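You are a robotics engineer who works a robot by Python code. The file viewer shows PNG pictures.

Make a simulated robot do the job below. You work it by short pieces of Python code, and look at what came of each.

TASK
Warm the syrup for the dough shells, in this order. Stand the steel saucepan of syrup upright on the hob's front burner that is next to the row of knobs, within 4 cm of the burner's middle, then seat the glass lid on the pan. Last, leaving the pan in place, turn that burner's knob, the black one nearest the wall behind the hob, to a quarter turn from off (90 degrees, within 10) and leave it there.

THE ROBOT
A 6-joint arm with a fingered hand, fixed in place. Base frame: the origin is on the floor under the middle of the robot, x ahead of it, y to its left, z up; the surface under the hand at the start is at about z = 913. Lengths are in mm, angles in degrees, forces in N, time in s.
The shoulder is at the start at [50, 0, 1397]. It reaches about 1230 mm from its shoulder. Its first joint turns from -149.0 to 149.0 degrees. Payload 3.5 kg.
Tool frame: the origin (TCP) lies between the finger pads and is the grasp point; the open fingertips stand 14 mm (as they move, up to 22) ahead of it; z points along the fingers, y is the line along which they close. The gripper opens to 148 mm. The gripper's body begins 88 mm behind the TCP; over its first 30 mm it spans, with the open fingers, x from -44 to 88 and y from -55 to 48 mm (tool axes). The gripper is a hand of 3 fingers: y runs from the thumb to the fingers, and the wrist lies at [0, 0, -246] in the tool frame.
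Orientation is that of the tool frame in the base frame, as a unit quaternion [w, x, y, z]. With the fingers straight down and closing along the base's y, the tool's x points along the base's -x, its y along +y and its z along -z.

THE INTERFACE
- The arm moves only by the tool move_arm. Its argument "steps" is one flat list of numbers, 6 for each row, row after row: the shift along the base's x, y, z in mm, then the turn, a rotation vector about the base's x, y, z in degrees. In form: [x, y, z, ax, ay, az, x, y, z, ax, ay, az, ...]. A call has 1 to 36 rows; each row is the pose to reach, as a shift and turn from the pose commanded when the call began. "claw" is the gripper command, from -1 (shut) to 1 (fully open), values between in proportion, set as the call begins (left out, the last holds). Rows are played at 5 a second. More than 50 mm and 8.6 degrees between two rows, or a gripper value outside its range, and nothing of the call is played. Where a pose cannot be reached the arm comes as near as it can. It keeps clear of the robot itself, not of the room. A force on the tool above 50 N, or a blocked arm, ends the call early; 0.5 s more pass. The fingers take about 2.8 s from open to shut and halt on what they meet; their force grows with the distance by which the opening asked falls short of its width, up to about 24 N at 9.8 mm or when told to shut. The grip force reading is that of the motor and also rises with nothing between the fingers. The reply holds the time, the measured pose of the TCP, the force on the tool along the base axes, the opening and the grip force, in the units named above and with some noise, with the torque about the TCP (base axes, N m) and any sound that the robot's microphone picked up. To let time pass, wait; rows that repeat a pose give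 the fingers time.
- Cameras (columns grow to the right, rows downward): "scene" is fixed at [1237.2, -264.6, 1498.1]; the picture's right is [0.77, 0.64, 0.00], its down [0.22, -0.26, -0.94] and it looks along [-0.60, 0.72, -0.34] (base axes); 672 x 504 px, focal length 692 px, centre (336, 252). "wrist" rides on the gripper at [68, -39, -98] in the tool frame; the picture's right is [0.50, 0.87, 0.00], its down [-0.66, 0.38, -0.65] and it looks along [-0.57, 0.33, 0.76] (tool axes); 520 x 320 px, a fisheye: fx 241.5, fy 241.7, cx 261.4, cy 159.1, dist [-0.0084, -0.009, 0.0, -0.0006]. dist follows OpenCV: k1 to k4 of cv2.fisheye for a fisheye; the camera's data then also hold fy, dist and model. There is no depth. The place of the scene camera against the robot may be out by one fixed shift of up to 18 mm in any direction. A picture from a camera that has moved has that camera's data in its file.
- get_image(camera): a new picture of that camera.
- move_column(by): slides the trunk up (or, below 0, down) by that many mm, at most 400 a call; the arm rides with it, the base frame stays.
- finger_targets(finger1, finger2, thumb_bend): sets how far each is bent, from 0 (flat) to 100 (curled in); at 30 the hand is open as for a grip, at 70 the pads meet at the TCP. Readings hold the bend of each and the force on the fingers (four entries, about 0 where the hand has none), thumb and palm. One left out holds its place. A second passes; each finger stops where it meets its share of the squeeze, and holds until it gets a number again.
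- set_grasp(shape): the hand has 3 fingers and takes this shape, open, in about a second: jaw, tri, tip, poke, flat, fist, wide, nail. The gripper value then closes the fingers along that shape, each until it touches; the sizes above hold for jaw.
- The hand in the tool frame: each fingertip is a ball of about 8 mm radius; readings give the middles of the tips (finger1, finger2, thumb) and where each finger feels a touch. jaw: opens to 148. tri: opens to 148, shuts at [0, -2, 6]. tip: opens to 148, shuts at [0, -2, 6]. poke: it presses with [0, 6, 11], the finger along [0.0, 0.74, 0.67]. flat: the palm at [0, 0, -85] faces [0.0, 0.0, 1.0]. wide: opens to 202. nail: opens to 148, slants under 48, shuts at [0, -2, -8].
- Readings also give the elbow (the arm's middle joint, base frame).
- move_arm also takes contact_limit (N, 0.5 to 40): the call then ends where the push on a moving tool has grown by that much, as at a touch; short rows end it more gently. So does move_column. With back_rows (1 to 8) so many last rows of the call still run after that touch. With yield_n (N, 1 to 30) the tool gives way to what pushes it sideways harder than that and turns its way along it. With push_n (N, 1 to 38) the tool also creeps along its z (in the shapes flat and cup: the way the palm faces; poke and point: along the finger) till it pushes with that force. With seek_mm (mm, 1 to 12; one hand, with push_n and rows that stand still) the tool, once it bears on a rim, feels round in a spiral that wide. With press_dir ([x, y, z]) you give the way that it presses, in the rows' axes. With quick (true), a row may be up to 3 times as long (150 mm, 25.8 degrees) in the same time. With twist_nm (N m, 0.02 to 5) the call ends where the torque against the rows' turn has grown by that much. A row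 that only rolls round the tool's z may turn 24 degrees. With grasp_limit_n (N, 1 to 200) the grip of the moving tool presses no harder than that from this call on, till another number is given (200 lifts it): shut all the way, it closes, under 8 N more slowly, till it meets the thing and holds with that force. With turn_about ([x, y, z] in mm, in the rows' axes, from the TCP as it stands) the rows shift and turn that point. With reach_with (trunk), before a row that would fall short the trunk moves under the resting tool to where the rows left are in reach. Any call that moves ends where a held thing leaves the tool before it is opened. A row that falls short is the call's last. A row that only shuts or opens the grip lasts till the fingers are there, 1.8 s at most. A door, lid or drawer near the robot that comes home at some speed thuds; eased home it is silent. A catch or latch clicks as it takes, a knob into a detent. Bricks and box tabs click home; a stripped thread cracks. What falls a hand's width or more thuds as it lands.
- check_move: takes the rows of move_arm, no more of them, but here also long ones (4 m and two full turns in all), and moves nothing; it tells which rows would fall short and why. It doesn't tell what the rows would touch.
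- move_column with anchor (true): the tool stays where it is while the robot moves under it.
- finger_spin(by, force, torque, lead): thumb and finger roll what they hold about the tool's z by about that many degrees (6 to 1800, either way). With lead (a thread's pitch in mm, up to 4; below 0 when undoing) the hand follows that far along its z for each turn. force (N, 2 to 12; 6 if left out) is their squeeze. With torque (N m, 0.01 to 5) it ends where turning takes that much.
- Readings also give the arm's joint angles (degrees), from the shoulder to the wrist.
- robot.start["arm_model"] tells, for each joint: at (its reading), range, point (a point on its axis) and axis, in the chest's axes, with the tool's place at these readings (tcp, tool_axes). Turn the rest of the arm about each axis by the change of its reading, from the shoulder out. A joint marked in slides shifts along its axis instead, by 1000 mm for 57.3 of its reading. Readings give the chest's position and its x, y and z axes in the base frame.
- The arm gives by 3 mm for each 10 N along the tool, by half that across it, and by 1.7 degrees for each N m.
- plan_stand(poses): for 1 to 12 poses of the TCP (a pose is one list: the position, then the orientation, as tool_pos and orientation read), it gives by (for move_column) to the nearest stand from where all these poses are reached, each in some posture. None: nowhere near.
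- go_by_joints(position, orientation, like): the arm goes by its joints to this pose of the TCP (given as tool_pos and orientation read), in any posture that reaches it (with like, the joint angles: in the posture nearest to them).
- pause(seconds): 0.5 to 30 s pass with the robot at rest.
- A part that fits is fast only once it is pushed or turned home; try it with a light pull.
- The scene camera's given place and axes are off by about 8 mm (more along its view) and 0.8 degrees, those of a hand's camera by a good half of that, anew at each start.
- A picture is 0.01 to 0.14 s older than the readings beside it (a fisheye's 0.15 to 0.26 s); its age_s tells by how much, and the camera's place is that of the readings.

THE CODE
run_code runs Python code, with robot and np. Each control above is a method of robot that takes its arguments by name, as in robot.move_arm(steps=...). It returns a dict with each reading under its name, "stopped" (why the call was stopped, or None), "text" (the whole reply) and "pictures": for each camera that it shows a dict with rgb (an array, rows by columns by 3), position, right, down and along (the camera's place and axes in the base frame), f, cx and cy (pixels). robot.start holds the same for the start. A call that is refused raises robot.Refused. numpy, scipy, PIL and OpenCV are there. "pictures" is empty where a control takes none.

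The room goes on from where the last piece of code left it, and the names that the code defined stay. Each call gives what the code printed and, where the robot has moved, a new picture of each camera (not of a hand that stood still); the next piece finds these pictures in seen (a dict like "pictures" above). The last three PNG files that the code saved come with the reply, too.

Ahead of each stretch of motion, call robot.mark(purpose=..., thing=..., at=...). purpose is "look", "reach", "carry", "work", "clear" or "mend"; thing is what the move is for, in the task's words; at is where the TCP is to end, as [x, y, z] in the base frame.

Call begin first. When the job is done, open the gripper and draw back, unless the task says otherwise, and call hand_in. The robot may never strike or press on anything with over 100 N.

Request:
begin()

```text
The code runs in /workdir/runs/start0.
time: 0.0
tool_pos: [464.3, 390.1, 1150.8]
orientation: [-0.001, 0.0, 1.0, 0.0]
contact_force: [-0.4, 0.3, -0.2]
ft_torque: [-0.01, -0.02, -0.01]
width: 147.9
grasp_force: 0.1
shape: jaw
bend: [30.0, 30.0, 30.0]
finger forces: [0.1, 0.0, 0.0, 0.0, 0.0, 0.0]
fingertips: [[71.1, 40.6, 5.5], [-70.7, 41.7, 5.4], [0.3, -80.5, 6.1]]
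joint angles: [-43.3, 0.0, 4.5, 2.9, 0.0, -90.0, -46.7]
elbow: [392.7, 321.8, 1396.7]
trunk travel left (down, up): [-912.0, 58.0]
chest position: [-0.2, -0.2, 1397.2]
chest axes: [[1.0, 0.0, 0.0], [0.0, 1.0, -0.0001], [0.0, 0.0001, 1.0]]
at 0 s; pictures: scene, wrist
```

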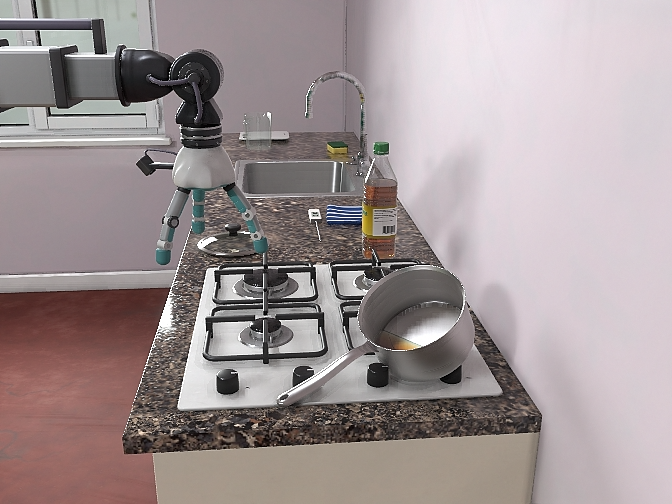

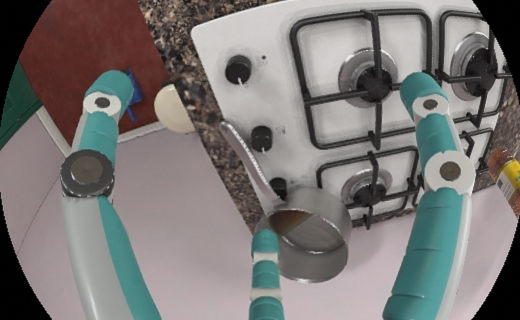

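```python
from PIL import Image
import cv2, json
s=robot.start
print(s.keys())
for k,v in s.items():
    if k not in('pictures','text'): print(k,v)
for k,p in s['pictures'].items():
    print(k,{a:(b if a!='rgb' else b.shape) for a,b in p.items()})
def up(rgb,name,box=None,k=3):
    im=Image.fromarray(rgb)
    if box: im=im.crop(box)
    im=im.resize((im.width*k,im.height*k),Image.LANCZOS); im.save(name)
up(s['pictures']['scene']['rgb'],'a.png',(150,200,550,460),4)
up(s['pictures']['wrist']['rgb'],'b.png',None,3)
```

```text
dict_keys(['stopped', 'text', 'time', 'tool_pos', 'orientation', 'contact_force', 'ft_torque', 'width', 'grasp_force', 'shape', 'bend', 'finger forces', 'fingertips', 'joint angles', 'elbow', 'trunk travel left (down, up)', 'chest position', 'chest axes', 'pictures', 'arm_model'])
stopped None
time 0.0
tool_pos [464.3, 390.1, 1150.8]
orientation [-0.001, 0.0, 1.0, 0.0]
contact_force [-0.4, 0.3, -0.2]
ft_torque [-0.01, -0.02, -0.01]
width 147.9
grasp_force 0.1
shape jaw
bend [30.0, 30.0, 30.0]
finger forces [0.1, 0.0, 0.0, 0.0, 0.0, 0.0]
fingertips [[71.1, 40.6, 5.5], [-70.7, 41.7, 5.4], [0.3, -80.5, 6.1]]
joint angles [-43.3, 0.0, 4.5, 2.9, 0.0, -90.0, -46.7]
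elbow [392.7, 321.8, 1396.7]
trunk travel left (down, up) [-912.0, 58.0]
chest position [-0.2, -0.2, 1397.2]
chest axes [[1.0, 0.0, 0.0], [0.0, 1.0, -0.0001], [0.0, 0.0001, 1.0]]
arm_model {'at': [-43.27, 0.0, 4.45, 2.93, -0.01, -90.0, -46.73], 'range': [[-147.0, 147.0], [0.0, 0.0], [0.0, 16.0], [0.0, 16.0], [-164.0, 164.0], [-115.0, 115.0], [-172.0, 172.0]], 'point': [[50.0, -0.2, -109.9], [50.0, -0.2, 0.1], [339.6, 272.4, 0.1], [391.4, 321.2, 0.1], [391.4, 321.2, 0.1], [464.2, 389.7, 0.1], [464.2, 389.7, -64.9]], 'axis': [[0.0, 0.0001, -1.0], [0.0, 0.0, 0.0], [0.7282, 0.6854, 0.0001], [0.7282, 0.6854, 0.0001], [0.7282, 0.6854, 0.0001], [0.6854, -0.7282, 0.0], [0.0001, 0.0, -1.0]], 'slides': [False, False, True, True, False, False, False], 'tcp': [464.2, 389.7, -245.6], 'tool_axes': [[-1.0, 0.0001, -0.0001], [0.0001, 1.0, 0.0], [0.0001, 0.0, -1.0]]}
scene {'position': array([1237.2, -264.6, 1498.1]), 'right': array([0.7683, 0.6401, 0.    ]), 'down': array([ 0.2178, -0.2614, -0.9403]), 'along': array([-0.6019,  0.7225, -0.3402]), 'f': 692.4, 'cx': 336.0, 'cy': 252.0, 'age_s': 0.06, 'rgb': (504, 672, 3)}
wrist {'position': array([ 395.9,  351.1, 1249.4]), 'right': array([-0.5002,  0.8659, -0.001 ]), 'down': array([0.6552, 0.3792, 0.6534]), 'along': array([ 0.5662,  0.3262, -0.757 ]), 'f': 241.5, 'cx': 261.4, 'cy': 159.1, 'fy': 241.7, 'dist': array([-0.0084, -0.009 ,  0.    , -0.0006]), 'model': 'fisheye', 'age_s': 0.24, 'rgb': (320, 520, 3)}
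at 0 s; pictures: a.png, b.png
```

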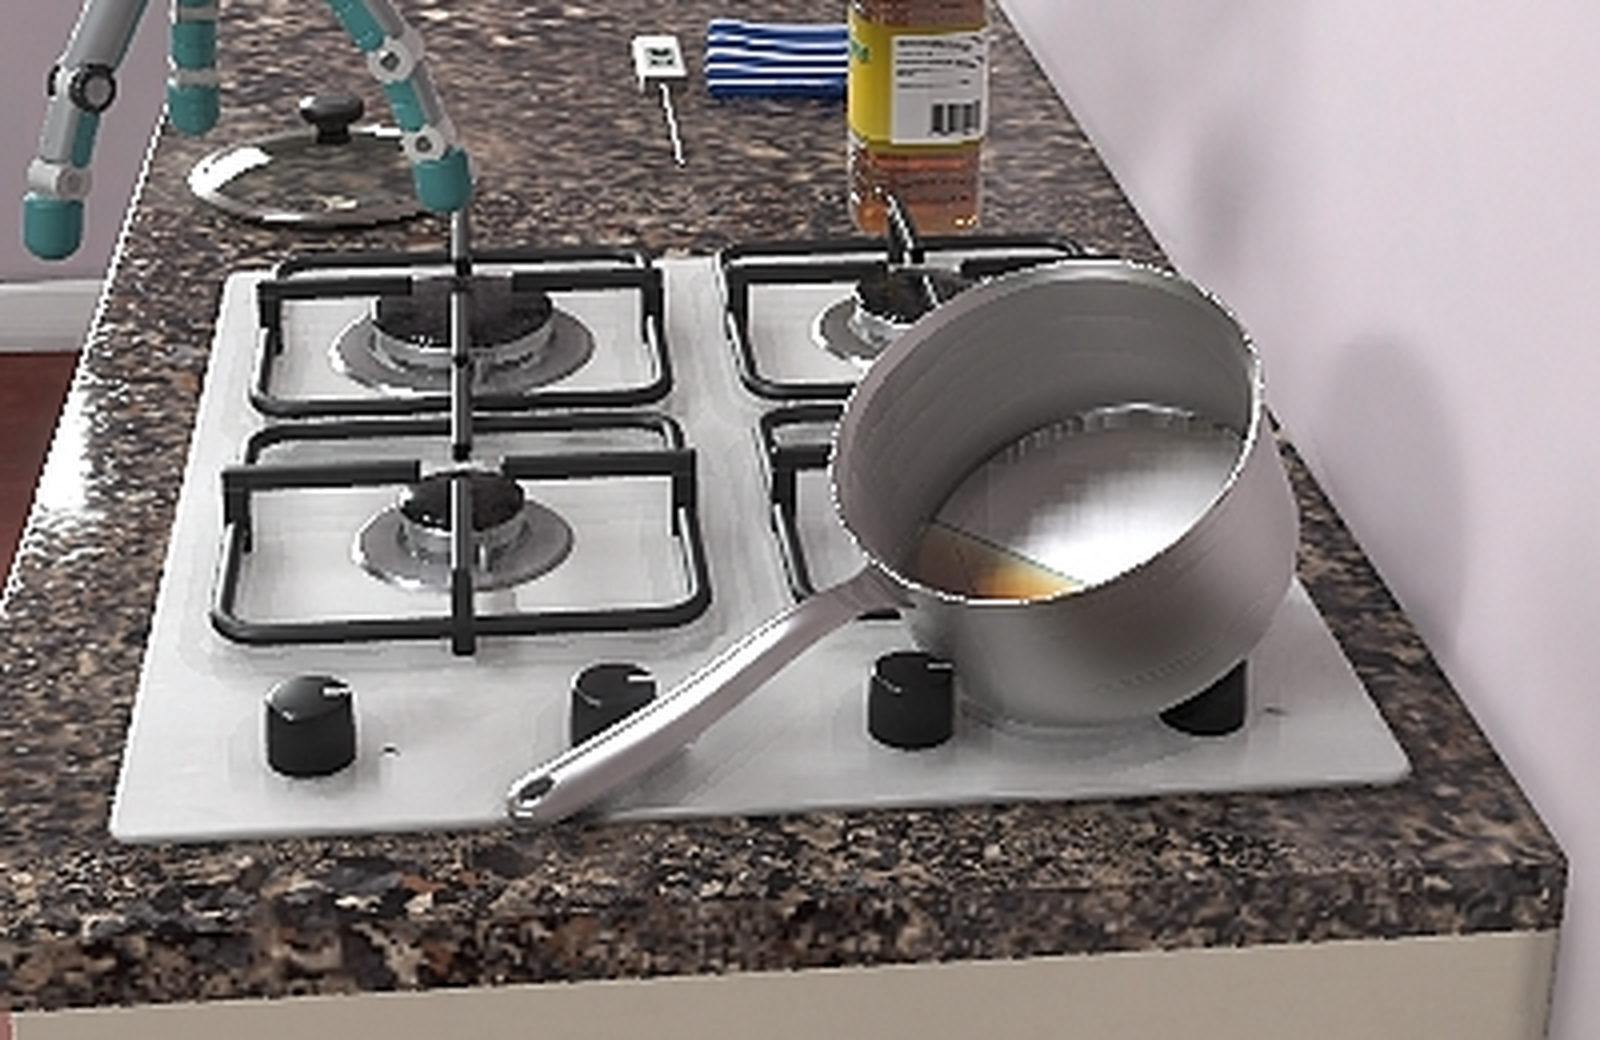

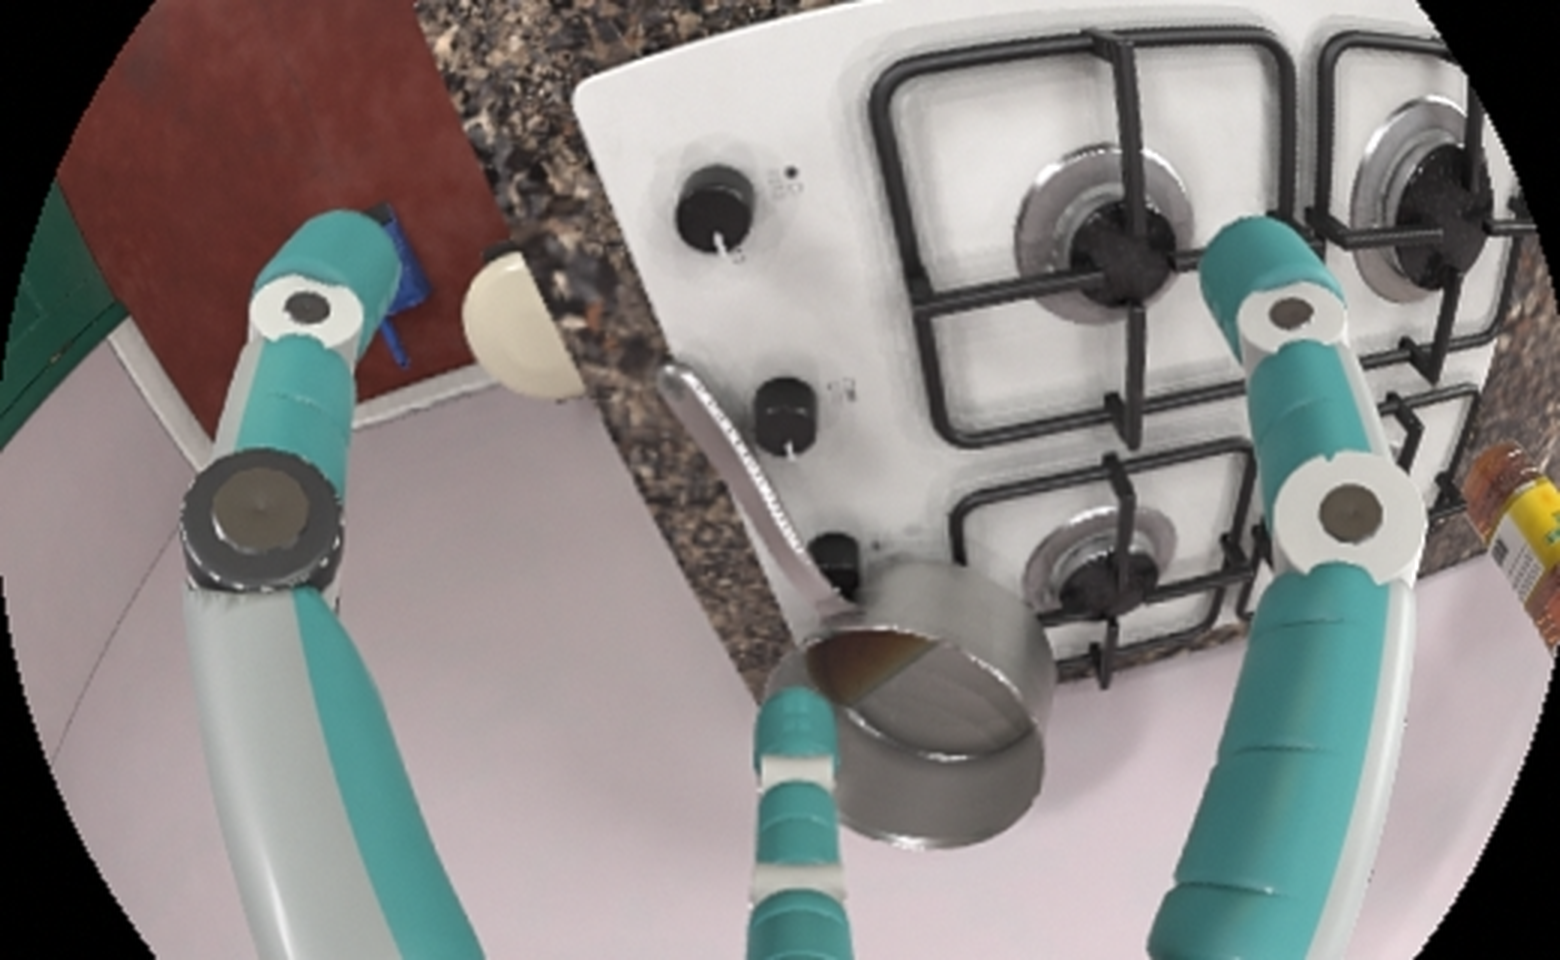

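```python
from scipy.spatial.transform import Rotation as Rot
from scipy.optimize import least_squares
np.set_printoptions(precision=1,suppress=True,linewidth=150)
def ray(c,u,v):
    if c.get('model')=='fisheye':
        K=np.array([[c['f'],0,c['cx']],[0,c['fy'],c['cy']],[0,0,1.]])
        x=(u-c['cx'])/c['f']; y=(v-c['cy'])/c['fy']; td=np.hypot(x,y); t=td; k=c['dist']
        for i in range(20): t=td/(1+k[0]*t**2+k[1]*t**4+k[2]*t**6+k[3]*t**8)
        s=np.sin(t)/max(td,1e-9); d=x*s*c['right']+y*s*c['down']+np.cos(t)*c['along']
    else:
        d=(u-c['cx'])/c['f']*c['right']+(v-c['cy'])/c['f']*c['down']+c['along']
    return np.array(c['position'],float),d/np.linalg.norm(d)
def proj(c,P):
    P=np.atleast_2d(P)-c['position']; x=P@c['right']; y=P@c['down']; z=P@c['along']
    if c.get('model')=='fisheye':
        r=np.hypot(x,y); t=np.arctan2(r,z); k=c['dist']; td=t*(1+k[0]*t**2+k[1]*t**4+k[2]*t**6+k[3]*t**8)
        return np.stack([c['cx']+c['f']*td*x/r,c['cy']+c['fy']*td*y/r],1)
    return np.stack([c['cx']+c['f']*x/z,c['cy']+c['f']*y/z],1)
def onz(c,u,v,z):
    o,d=ray(c,u,v); return o+d*(z-o[2])/d[2]
def tri(*obs):
    A=np.zeros((3,3));b=np.zeros(3);rs=[]
    for c,u,v in obs:
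        o,d=ray(c,u,v);M=np.eye(3)-np.outer(d,d);A+=M;b+=M@o;rs.append((o,M))
    P=np.linalg.solve(A,b); return P,[round(float(np.linalg.norm(M@(P-o))),1) for o,M in rs]
S0=s['pictures']['scene'];W0=s['pictures']['wrist']
def a(u,v): return (S0,150+u/4-0.5,200+v/4-0.5)
def b(u,v): return (W0,u/3-0.5,v/3-0.5)
pts={'knob1top':(a(311,693),b(713,220)),'knob2top':(a(613,683),b(787,432)),'hobcorner':(a(108,838),b(572,85)),
'burnerFL cap':(a(462,490),b(1125,262)),'burner FLfar':(a(462,298),b(1448,220)),'handle tip':(a(515,808),b(668,375)),
'grate near':(a(463,572),b(918,305)),'grate left':(a(224,470),b(1120,40)),'grate right':(a(694,452),b(1133,445))}
for k,o in pts.items(): print(k,*tri(*o))
for n,(u,v) in dict(c1=(108,838),c2=(1412,775),c3=(228,272),ctr1=(1568,858)).items(): print(n,onz(*a(u,v),913))
# fingertips check
R0=Rot.from_quat([0,1,0,0]).as_matrix()
for t in s['fingertips']:
    P=np.array(s['tool_pos'])+R0@np.array(t); print(P,(proj(S0,P)+.5-[150,200])*4,(proj(W0,P)+.5)*3)
```

```text
knob1top [499.7 369.5 953.8] [10.6, 10.6]
knob2top [581.4 453.  954.5] [10.4, 10.4]
hobcorner [481.3 283.4 920. ] [11.1, 11.1]
burnerFL cap [416.2 533.4 958.8] [11.0, 11.0]
burner FLfar [264.5 679.3 968.2] [8.2, 8.2]
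handle tip [593.  388.2 932.9] [12.2, 12.2]
grate near [486.1 463.9 966.3] [9.2, 9.2]
grate left [340.  461.9 968.4] [10.8, 10.8]
grate right [487.3 606.3 972.2] [8.1, 8.1]
c1 [465.9 280.7 913. ]
c2 [827.3 640.6 913. ]
c3 [ 37.5 702.2 913. ]
ctr1 [899.9 624.6 913. ]
[ 393.2  430.7 1145.3] [[247.7 127.1]] [[1202.5  244. ]]
[ 535.   431.8 1145.4] [[497.8 201.2]] [[787.2 685.1]]
[ 464.   309.6 1144.7] [[119.  248.2]] [[374.1 245.8]]
at 0 s; pictures: none, as the robot has not moved
```

```python
from PIL import ImageDraw
def view(c,name,box=None,k=4,pts=(),lines=(),grid=0):
    im=Image.fromarray(c['rgb'])
    if box is None: box=(0,0,im.width,im.height)
    im=im.crop(box); im=im.resize((im.width*k,im.height*k),Image.BICUBIC); d=ImageDraw.Draw(im)
    f=lambda P:(proj(c,P)+.5-np.array(box[:2]))*k
    for P in pts:
        x,y=f(P)[0]; d.ellipse([x-3,y-3,x+3,y+3],fill=(255,0,0))
    for L in lines:
        d.line([tuple(q) for q in f(np.array(L))],fill=(0,255,0),width=1)
    if grid:
        for u in range((box[0]//grid+1)*grid,box[2],grid):
            x=(u+.5-box[0])*k; d.line([x,0,x,8],fill=(255,255,0)); d.text((x+2,8),str(u),fill=(255,255,0))
        for v in range((box[1]//grid+1)*grid,box[3],grid):
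            y=(v+.5-box[1])*k; d.line([0,y,8,y],fill=(255,255,0)); d.text((10,y-5),str(v),fill=(255,255,0))
    im.save(name)
def Rq(q): return Rot.from_quat([q[1],q[2],q[3],q[0]]).as_matrix()
def qR(R):
    q=Rot.from_matrix(R).as_quat(); return [float(q[3]),float(q[0]),float(q[1]),float(q[2])]
tips=[np.array(s['tool_pos'])+R0@np.array(t) for t in s['fingertips']]
tp=np.array(s['tool_pos'])
view(S0,'a.png',(110,30,310,290),5,tips+[tp,tp+[0,0,246],tp+[0,0,88],tp+[0,0,181],W0['position']],grid=10)
view(W0,'b.png',None,3,tips,grid=20)
```

```text
at 0 s; pictures: a.png, b.png
```

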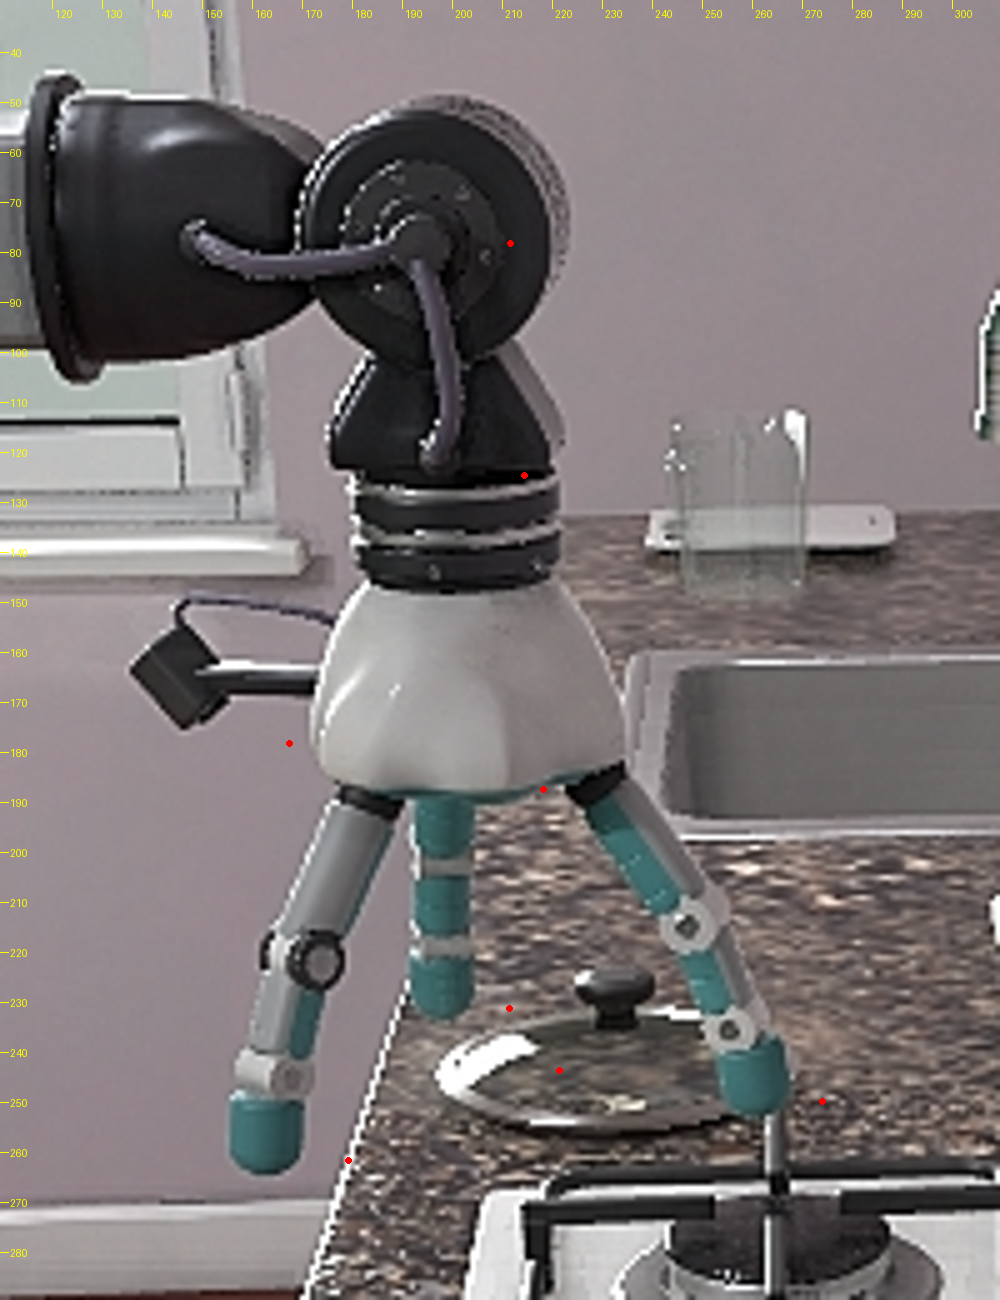

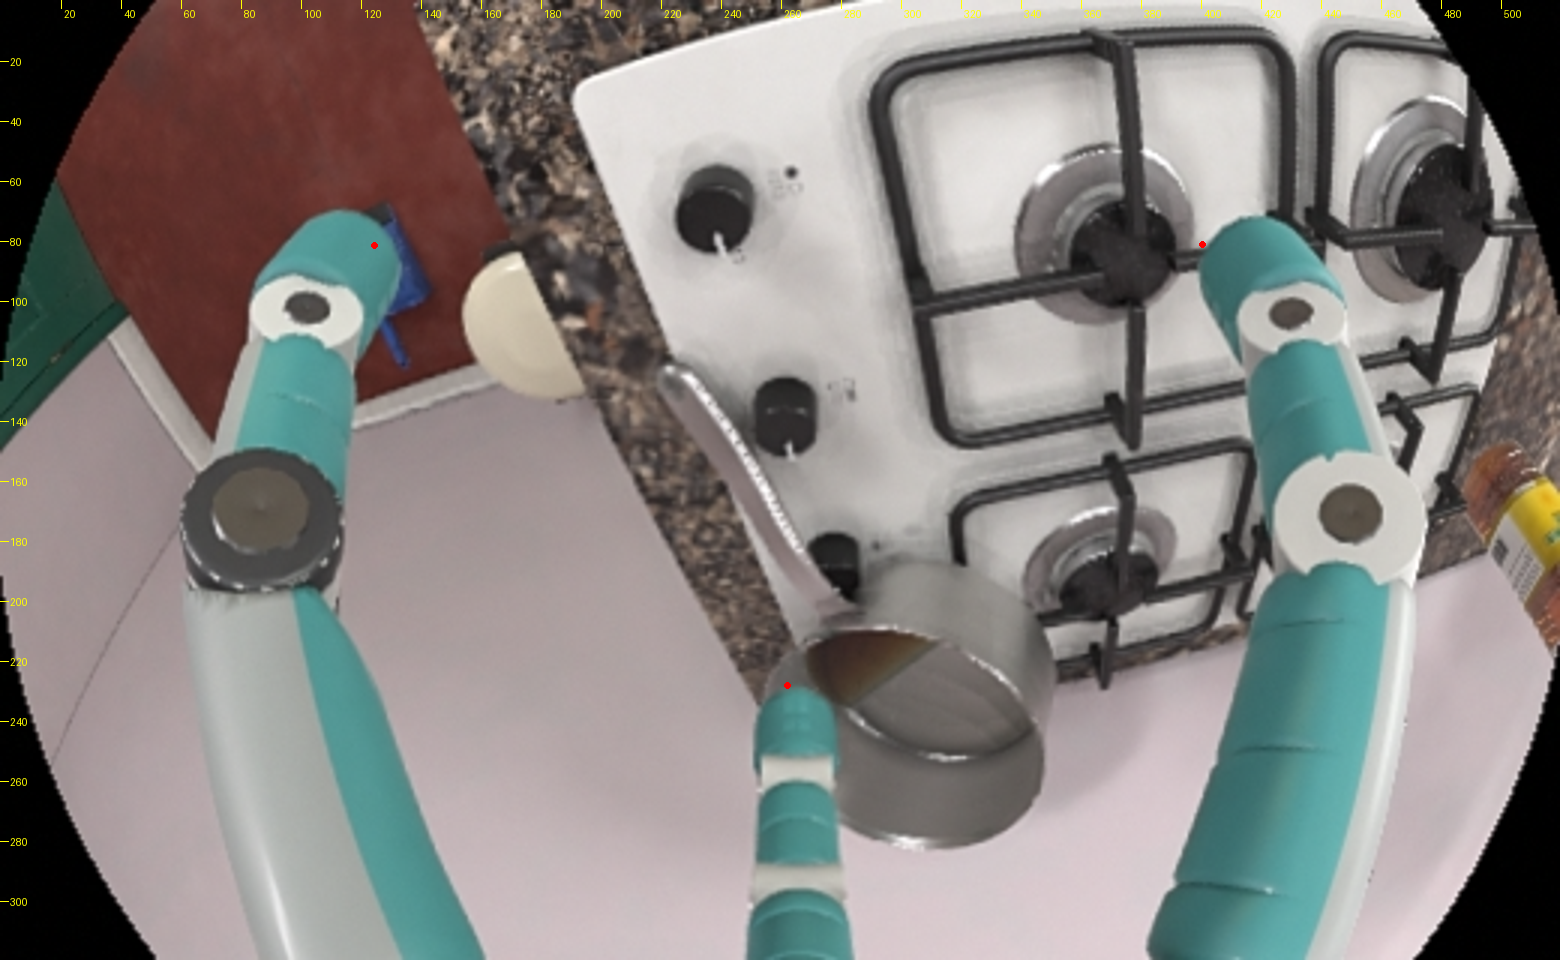

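```python
def avg(cam,n=6):
    ps=[robot.get_image(camera=cam)['pictures'][cam] for i in range(n)]
    c=dict(ps[-1]); c['rgb']=np.mean([p['rgb'] for p in ps],0).round().astype(np.uint8)
    for k in('position','right','down','along'): c[k]=np.mean([p[k] for p in ps],0)
    return c
S0=avg('scene');W0=avg('wrist')
print(W0['position'],W0['along']*1000)
view(S0,'a.png',(265,250,515,420),6,grid=10)
view(S0,'c.png',(165,210,345,420),6,grid=10)
view(W0,'b.png',(200,110,400,300),7,grid=10)
for st in ([0,0,-200,0,0,0],[250,180,-80,0,0,0],[280,230,-200,0,0,0]):
    print(robot.check_move(steps=st)['text'])
```

```text
[ 395.9  351.1 1249.4] [ 566.2  326.2 -757. ]
would fall short: row 1 (row 1: the arm can't take that pose from this posture; short by 199.0 mm and 0.0 degrees; the last pose is in reach with the trunk moved by -200.0 mm; with reach_with the robot looks for a place from which the rows are in reach)
fingertips at the last pose, as now bent (base frame): [[393.0, 431.0, 945.0], [535.0, 431.0, 945.0], [464.0, 308.0, 945.0]]
would fall short: row 1 (row 1: the arm can't take that pose from this posture; short by 313.0 mm and 0.0 degrees; no clear posture reaches the last pose from here; with reach_with the robot looks for a place from which the rows are in reach)
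fingertips at the last pose, as now bent (base frame): [[643.0, 611.0, 1065.0], [785.0, 611.0, 1065.0], [714.0, 488.0, 1065.0]]
would fall short: row 1 (row 1: the arm can't take that pose from this posture; short by 411.0 mm and 0.0 degrees; the last pose is in reach with the trunk moved by -200.0 mm; with reach_with the robot looks for a place from which the rows are in reach)
fingertips at the last pose, as now bent (base frame): [[673.0, 661.0, 945.0], [815.0, 661.0, 945.0], [744.0, 538.0, 945.0]]
at 0 s; pictures: scene, wrist, a.png, c.png, b.png
```

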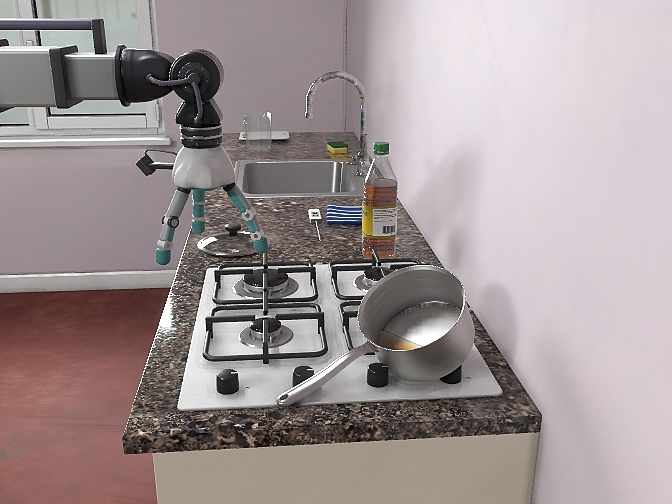

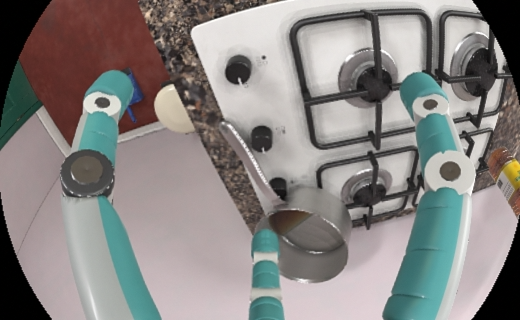

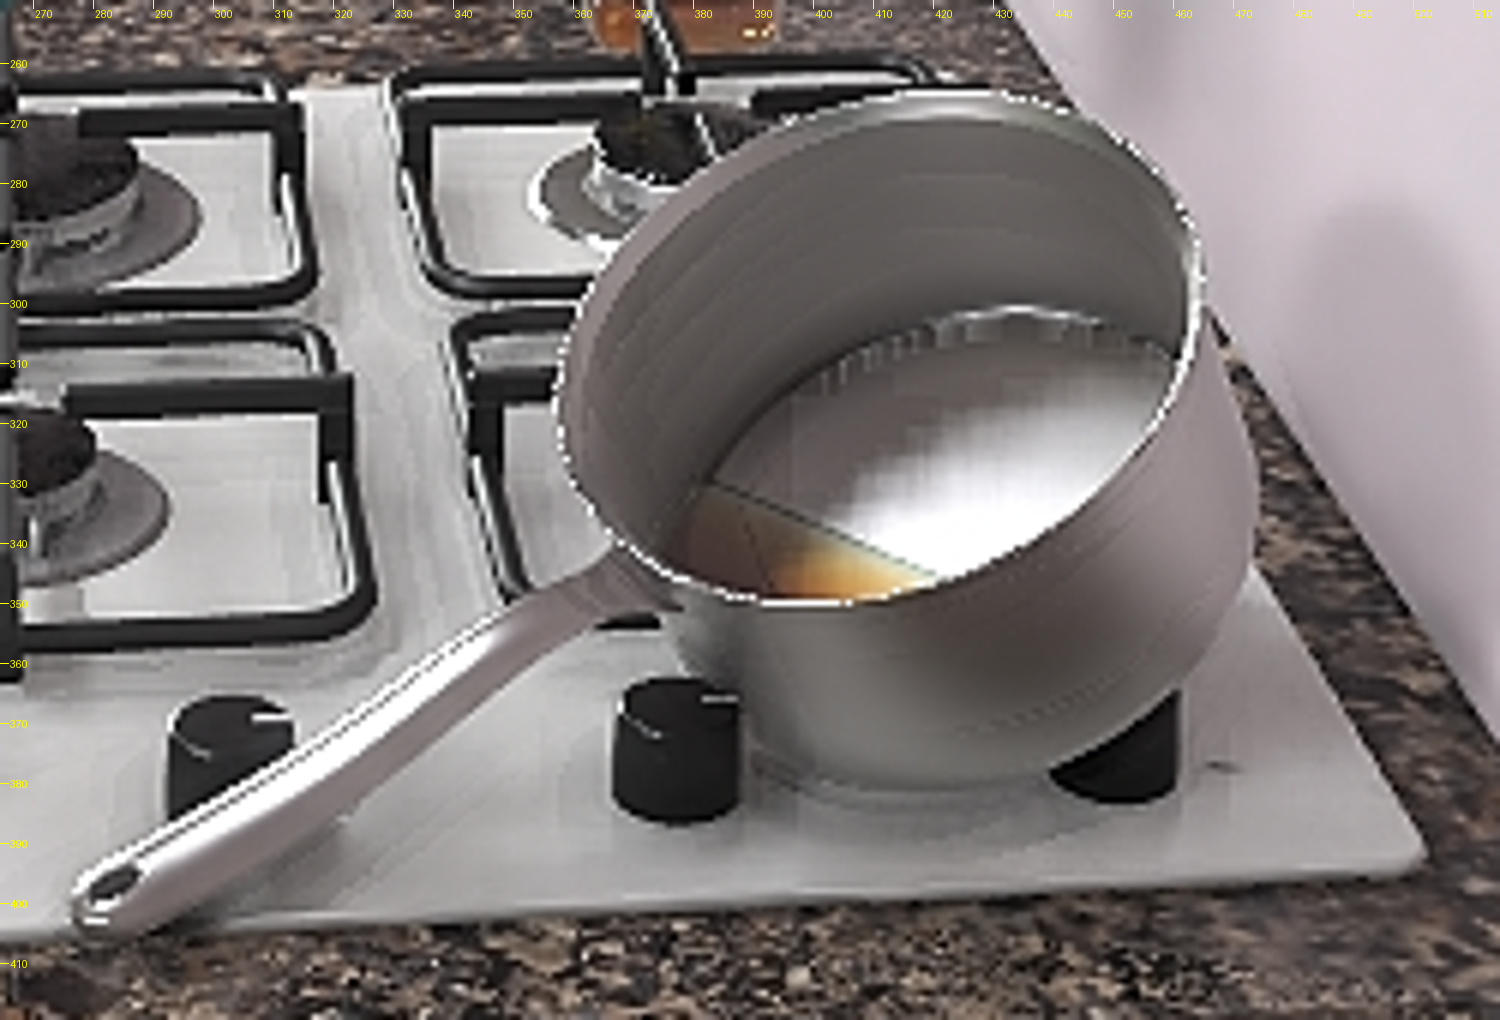

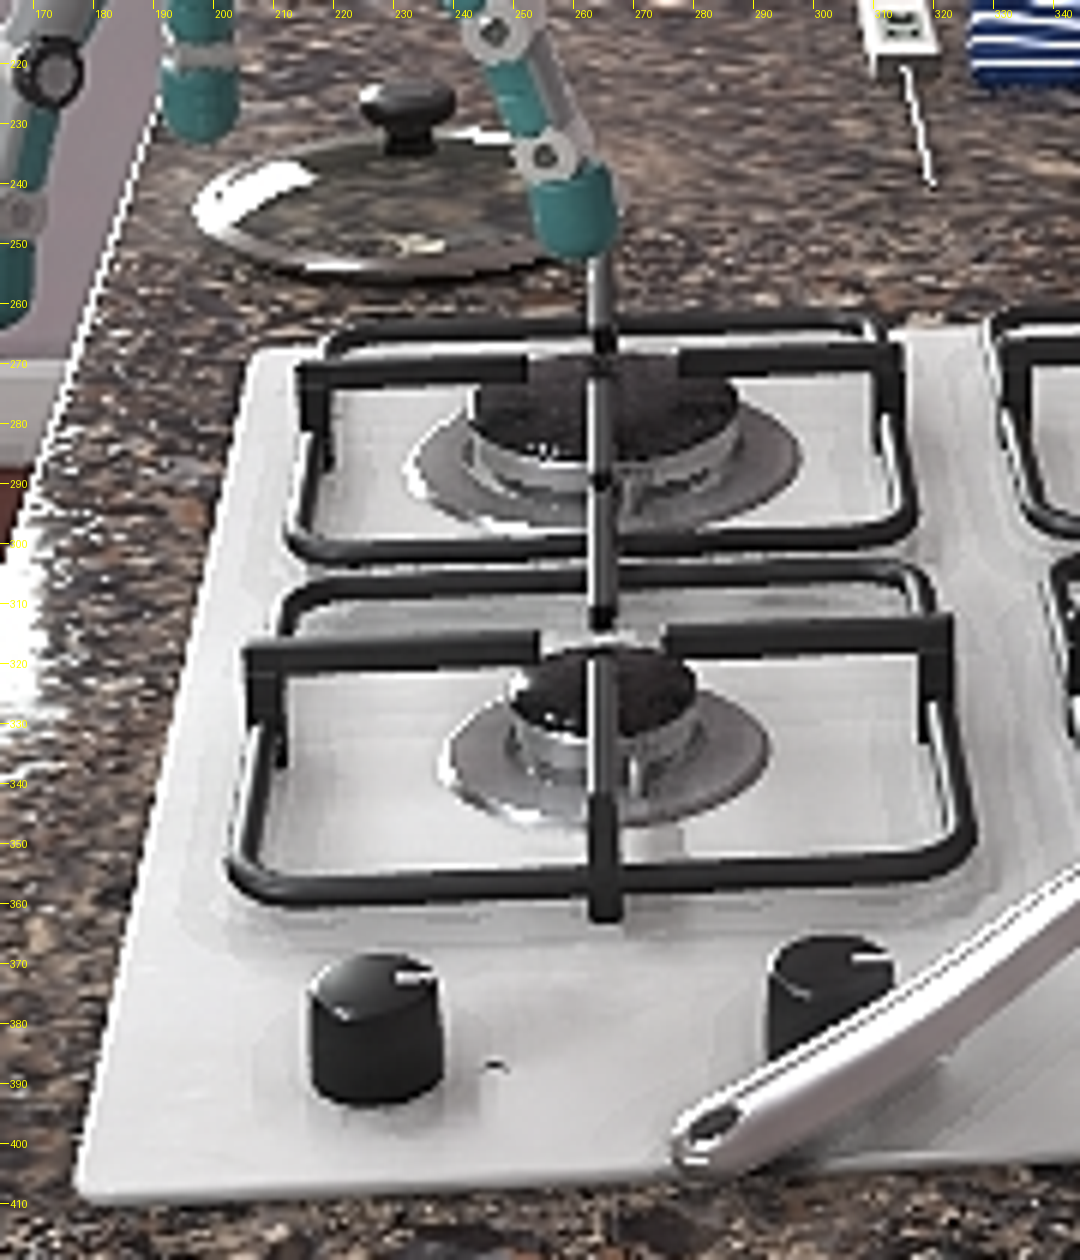

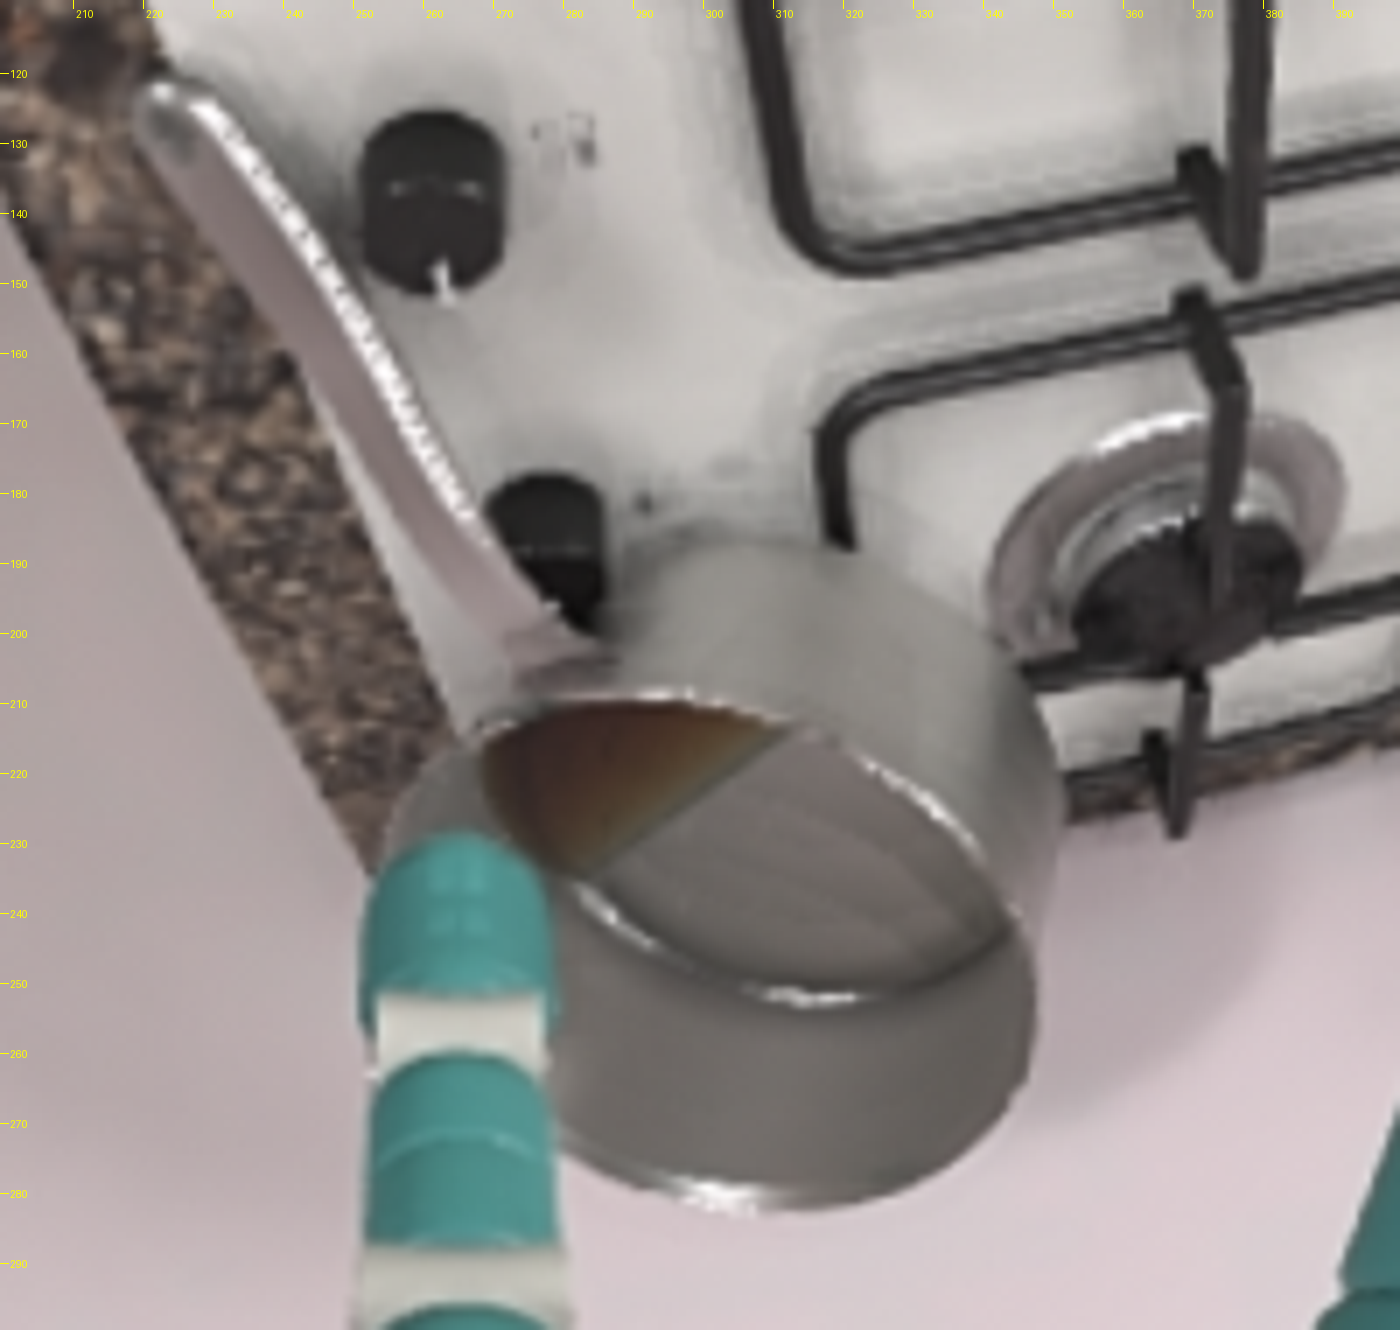

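```python
for st in ([0,0,-10,0,0,0],[0,0,-30,0,0,0],[0,0,-45,0,0,0],[250,180,0,0,0,0],[250,180,-100,0,0,0],[0,0,-10,0,0,0,0,0,-20,0,0,0,0,0,-30,0,0,0,0,0,-40,0,0,0,0,0,-50,0,0,0,0,0,-60,0,0,0]):
    print(st,robot.check_move(steps=st)['text'].split('\n')[0])
view(W0,'b.png',(180,0,520,170),5,grid=10)
```

```text
[0, 0, -10, 0, 0, 0] would fall short: row 1 (row 1: the arm can't take that pose from this posture; short by 10.0 mm and 0.0 degrees; no clear posture reaches the last pose from here; with reach_with the robot looks for a place from which the rows are in reach)
[0, 0, -30, 0, 0, 0] would fall short: row 1 (row 1: the arm can't take that pose from this posture; short by 30.0 mm and 0.0 degrees; no clear posture reaches the last pose from here; with reach_with the robot looks for a place from which the rows are in reach)
[0, 0, -45, 0, 0, 0] would fall short: row 1 (row 1: the arm can't take that pose from this posture; short by 44.0 mm and 0.0 degrees; no clear posture reaches the last pose from here; with reach_with the robot looks for a place from which the rows are in reach)
[250, 180, 0, 0, 0, 0] every row is in reach
[250, 180, -100, 0, 0, 0] would fall short: row 1 (row 1: the arm can't take that pose from this posture; short by 320.0 mm and 0.0 degrees; the last pose is in reach with the trunk moved by -100.0 mm; with reach_with the robot looks for a place from which the rows are in reach)
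[0, 0, -10, 0, 0, 0, 0, 0, -20, 0, 0, 0, 0, 0, -30, 0, 0, 0, 0, 0, -40, 0, 0, 0, 0, 0, -50, 0, 0, 0, 0, 0, -60, 0, 0, 0] would fall short: row 1, 2, 3, 4, 5, 6 (row 1: the arm can't take that pose from this posture; short by 10.0 mm and 0.0 degrees; no clear posture reaches the last pose from here; with reach_with the robot looks for a place from which the rows are in reach)
at 0 s; pictures: scene, wrist, b.png
```

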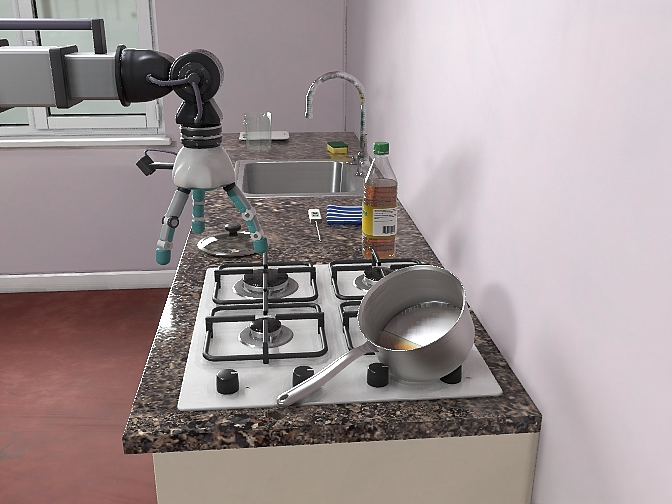

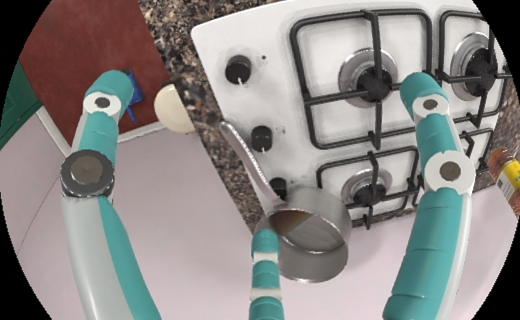

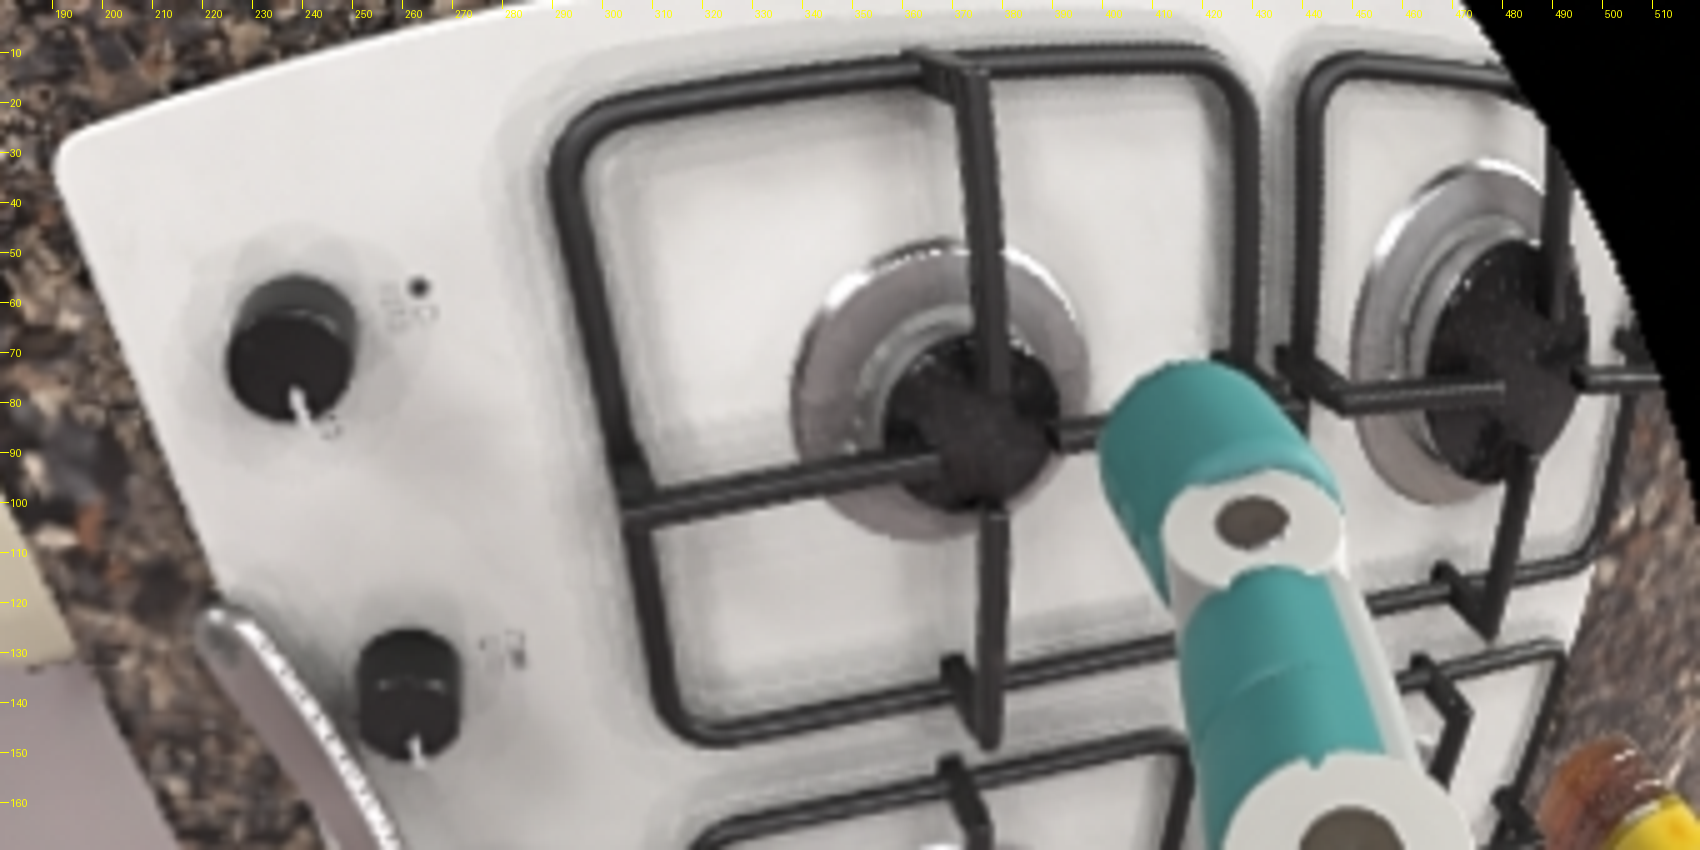

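```python
def px(box,k): return lambda x,y:(box[0]+x/k-.5,box[1]+y/k-.5)
sc=px((165,210),6); sa=px((265,250),6); w5=px((180,0),5); w7=px((200,110),7); w3=px((0,0),3)
def corr(c,p):
    # p: shift(3, camera axes), rot(3, deg, camera axes)
    M=np.stack([c['right'],c['down'],c['along']],1); U,_,Vt=np.linalg.svd(M); M=U@Vt
    M2=M@Rot.from_rotvec(np.radians(p[3:6])).as_matrix()
    d=dict(c); d['position']=c['position']+M@p[:3]; d['right'],d['down'],d['along']=M2.T; return d
raw={'S':S0,'W0':W0}
feat={
'k1':{'S':sc(397,976),'W0':w5(296,390)},
'k2':{'S':sc(853,958),'W0':w5(414,738)},
'k3':{'S':sa(703,698),'W0':w7(553,603)},
'hc':{'S':sc(78,1196),'W0':w5(60,143)},
'gAfo':{'S':sc(243,650),'W0':w5(975,68)},
'gAfi':{'S':sc(538,633),'W0':w5(992,392)},
'gAri':{'S':sc(664,626),'W0':w5(993,513)},
'gAro':{'S':sc(952,616),'W0':w5(990,748)},
'gAno':{'S':sc(603,795),'W0':w5(622,518)},
'gAni':{'S':sc(601,658),'W0':w5(940,463)},
'gBno':{'S':sc(600,473),'W0':w5(1345,403)},
'gBni':{'S':sc(599,378),'W0':w5(1503,391)},
'gBri':{'S':sc(679,352),'W0':w5(1524,455)},
'gBro':{'S':sc(902,343),'W0':w5(1491,640)},
'gCfo':{'S':sa(467,370),'W0':w7(1233,385)},
'hole':{'S':sa(115,882),'W0':w7(175,135)},
}
robpts=[('S',tp+[0,0,246],(196,77.5),1.,None),('S',tp+[0,0,181],(199.5,124.3),1.5,None)]
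for t,us,uw in zip(tips,[(198,227),(260.5,245.5),(162.8,256.5)],[w3(1250,265),w3(796,728),w3(345,262)]):
    robpts+= [('S',t,us,1.,np.array([0,0,1.])),('W0',t,uw,4.,np.array([0,0,1.]))]
def bundle(verbose=True):
    names=list(feat)
    P0=[tri(*[(raw[c],*uv) for c,uv in feat[n].items()])[0] for n in names]
    def un(x): return {k:corr(c,x[:6] if k[0]=='S' else x[6:12]) for k,c in raw.items()},x[15:].reshape(-1,3)
    def res(x):
        C,P=un(x); r=[x[:3]/[12,12,15],x[3:6]/.6,x[6:9]/3,x[9:12]/.35,[(x[12]-4)/4]]
        for n,p in zip(names,P):
            for c,uv in feat[n].items(): r.append((proj(C[c],p)[0]-uv)/.7)
            if n[0]=='g': r.append([(p[2]-x[13])/.7])
            if n[0]=='k': r.append([(p[2]-x[14])/.7])
            if n=='hc': r.append([(p[2]-913)/5])
        for c,p,uv,sg,dr in robpts: r.append((proj(C[c],p+(dr*x[12] if dr is not None else 0))[0]-uv)/sg)
        return np.concatenate(r)
    x0=np.concatenate([np.zeros(12),[4,960,945],np.ravel(P0)])
    o=least_squares(res,x0,loss='soft_l1'); C,P=un(o.x)
    if verbose:
        print('cal',np.round(o.x[:15],2).tolist(),'cost',o.cost)
        for n,p in zip(names,P): print(n,p,[(c,(proj(C[c],p)[0]-uv).round(1).tolist()) for c,uv in feat[n].items()])
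    return o.x,C,dict(zip(names,P))
cal,C,PT=bundle()
rimS=[sa(*p) for p in [(556,410),(575,315),(640,232),(720,162),(800,120),(900,94),(980,91),(1060,104),(1130,145),(1180,205),(1203,280),(1195,350),(1160,425),(1090,503),(1000,562),(900,595),(800,603),(700,590),(620,547),(572,480)]]
rimW=[w7(*p) for p in [(383,840),(420,775),(490,722),(580,697),(680,694),(790,720),(900,778),(975,848),(1020,925),(1037,1010),(1022,1090),(970,1155),(890,1198),(790,1211),(690,1201),(600,1165)]]
def circ(x,n=360,r=None,h=0):
    ax=np.array([x[3],x[4],1.]); ax/=np.linalg.norm(ax); e1=np.cross([0,1,0],ax); e1/=np.linalg.norm(e1); e2=np.cross(ax,e1)
    t=np.linspace(0,2*np.pi,n); r=x[5] if r is None else r
    return x[:3]+h*ax+r*(np.outer(np.cos(t),e1)+np.outer(np.sin(t),e2))
def cdist(c,P,uvs):
    q=proj(c,P); out=[]
    for uv in uvs:
        i=np.argmin(np.linalg.norm(q[:-1]-uv,axis=1)); t=q[i+1]-q[i]; t/=np.linalg.norm(t); out.append((uv[0]-q[i,0])*t[1]-(uv[1]-q[i,1])*t[0])
    return np.array(out)
def fitc(obs,x0):
    o=least_squares(lambda x:np.concatenate([cdist(c,circ(x,720),u) for c,u in obs]),x0,x_scale=[1,1,1,.01,.01,1],diff_step=1e-5); return o.x,o.fun
rim,f=fitc([(C['S'],rimS),(C['W0'],rimW)],np.array([680,540,1020,-.1,-.5,80.]))
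print(np.round(rim,3).tolist(),f); print('tilt',np.degrees(np.arctan(np.hypot(*rim[3:5]))),'az',np.degrees(np.arctan2(rim[4],rim[3])))
view(C['S'],'a.png',(265,250,515,420),6,lines=[circ(rim),circ(rim,r=rim[5]-5,h=-80)])
view(C['W0'],'b.png',(200,110,400,300),6,lines=[circ(rim),circ(rim,r=rim[5]-5,h=-80)])
```

```text
cal [13.55, -0.64, 6.09, 0.01, 0.38, -0.0, -1.65, -1.1, 2.95, 0.1, -0.02, -0.06, 8.15, 963.47, 951.01] cost 7.63092713057587
k1 [511.9 381.8 951.2] [('S', [0.2, 0.2]), ('W0', [0.0, -0.2])]
k2 [595.9 465.7 951. ] [('S', [0.1, -0.1]), ('W0', [-0.1, -0.1])]
k3 [680.5 550.  950.9] [('S', [-0.1, -0.2]), ('W0', [-0.1, 0.1])]
hc [488.1 293.4 918.9] [('S', [-0.0, 0.1]), ('W0', [0.1, 0.0])]
gAfo [344.8 473.2 963.2] [('S', [0.1, -1.0]), ('W0', [-0.2, -0.0])]
gAfi [408.4 533.9 963.6] [('S', [0.1, 0.3]), ('W0', [0.1, -0.1])]
gAri [435.1 560.5 963.7] [('S', [0.0, 0.6]), ('W0', [0.2, -0.0])]
gAro [495.7 623.3 963.5] [('S', [0.0, 0.1]), ('W0', [0.0, -0.0])]
gAno [496.5 471.8 963.4] [('S', [-0.4, 0.0]), ('W0', [0.1, 0.4])]
gAni [433.5 535.6 963.4] [('S', [0.1, -0.3]), ('W0', [-0.1, -0.1])]
gBno [330.5 637.5 963.3] [('S', [-0.1, -0.7]), ('W0', [-0.2, 0.1])]
gBni [273.7 694.8 963.5] [('S', [0.2, 0.0]), ('W0', [0.0, -0.2])]
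gBri [278.4 728.6 963.5] [('S', [-0.2, 0.4]), ('W0', [0.2, 0.3])]
gBro [331.6 788.9 963.5] [('S', [0.2, -0.2]), ('W0', [-0.1, -0.2])]
gCfo [521.  647.3 963.6] [('S', [-0.1, 0.6]), ('W0', [0.2, 0.2])]
hole [605.  403.  934.5] [('S', [0.1, -0.1]), ('W0', [-0.1, -0.1])]
[697.988, 599.098, 1044.555, -0.04, -0.579, 88.048] [-0.5 -0.5  1.   0.6  0.3  0.3  0.2 -0.2  0.5  0.7  0.3  0.2  0.  -0.2 -0.4 -0.1  0.2 -0.5 -0.8 -0.5 -0.2  0.4  0.6  0.8  0.4  0.2  0.1  0.   0.1
 -0.2 -0.9 -1.  -1.  -0.3 -0.3  0.5]
tilt 30.117671284739124 az -93.91065318017003
at 0 s; pictures: a.png, b.png
```

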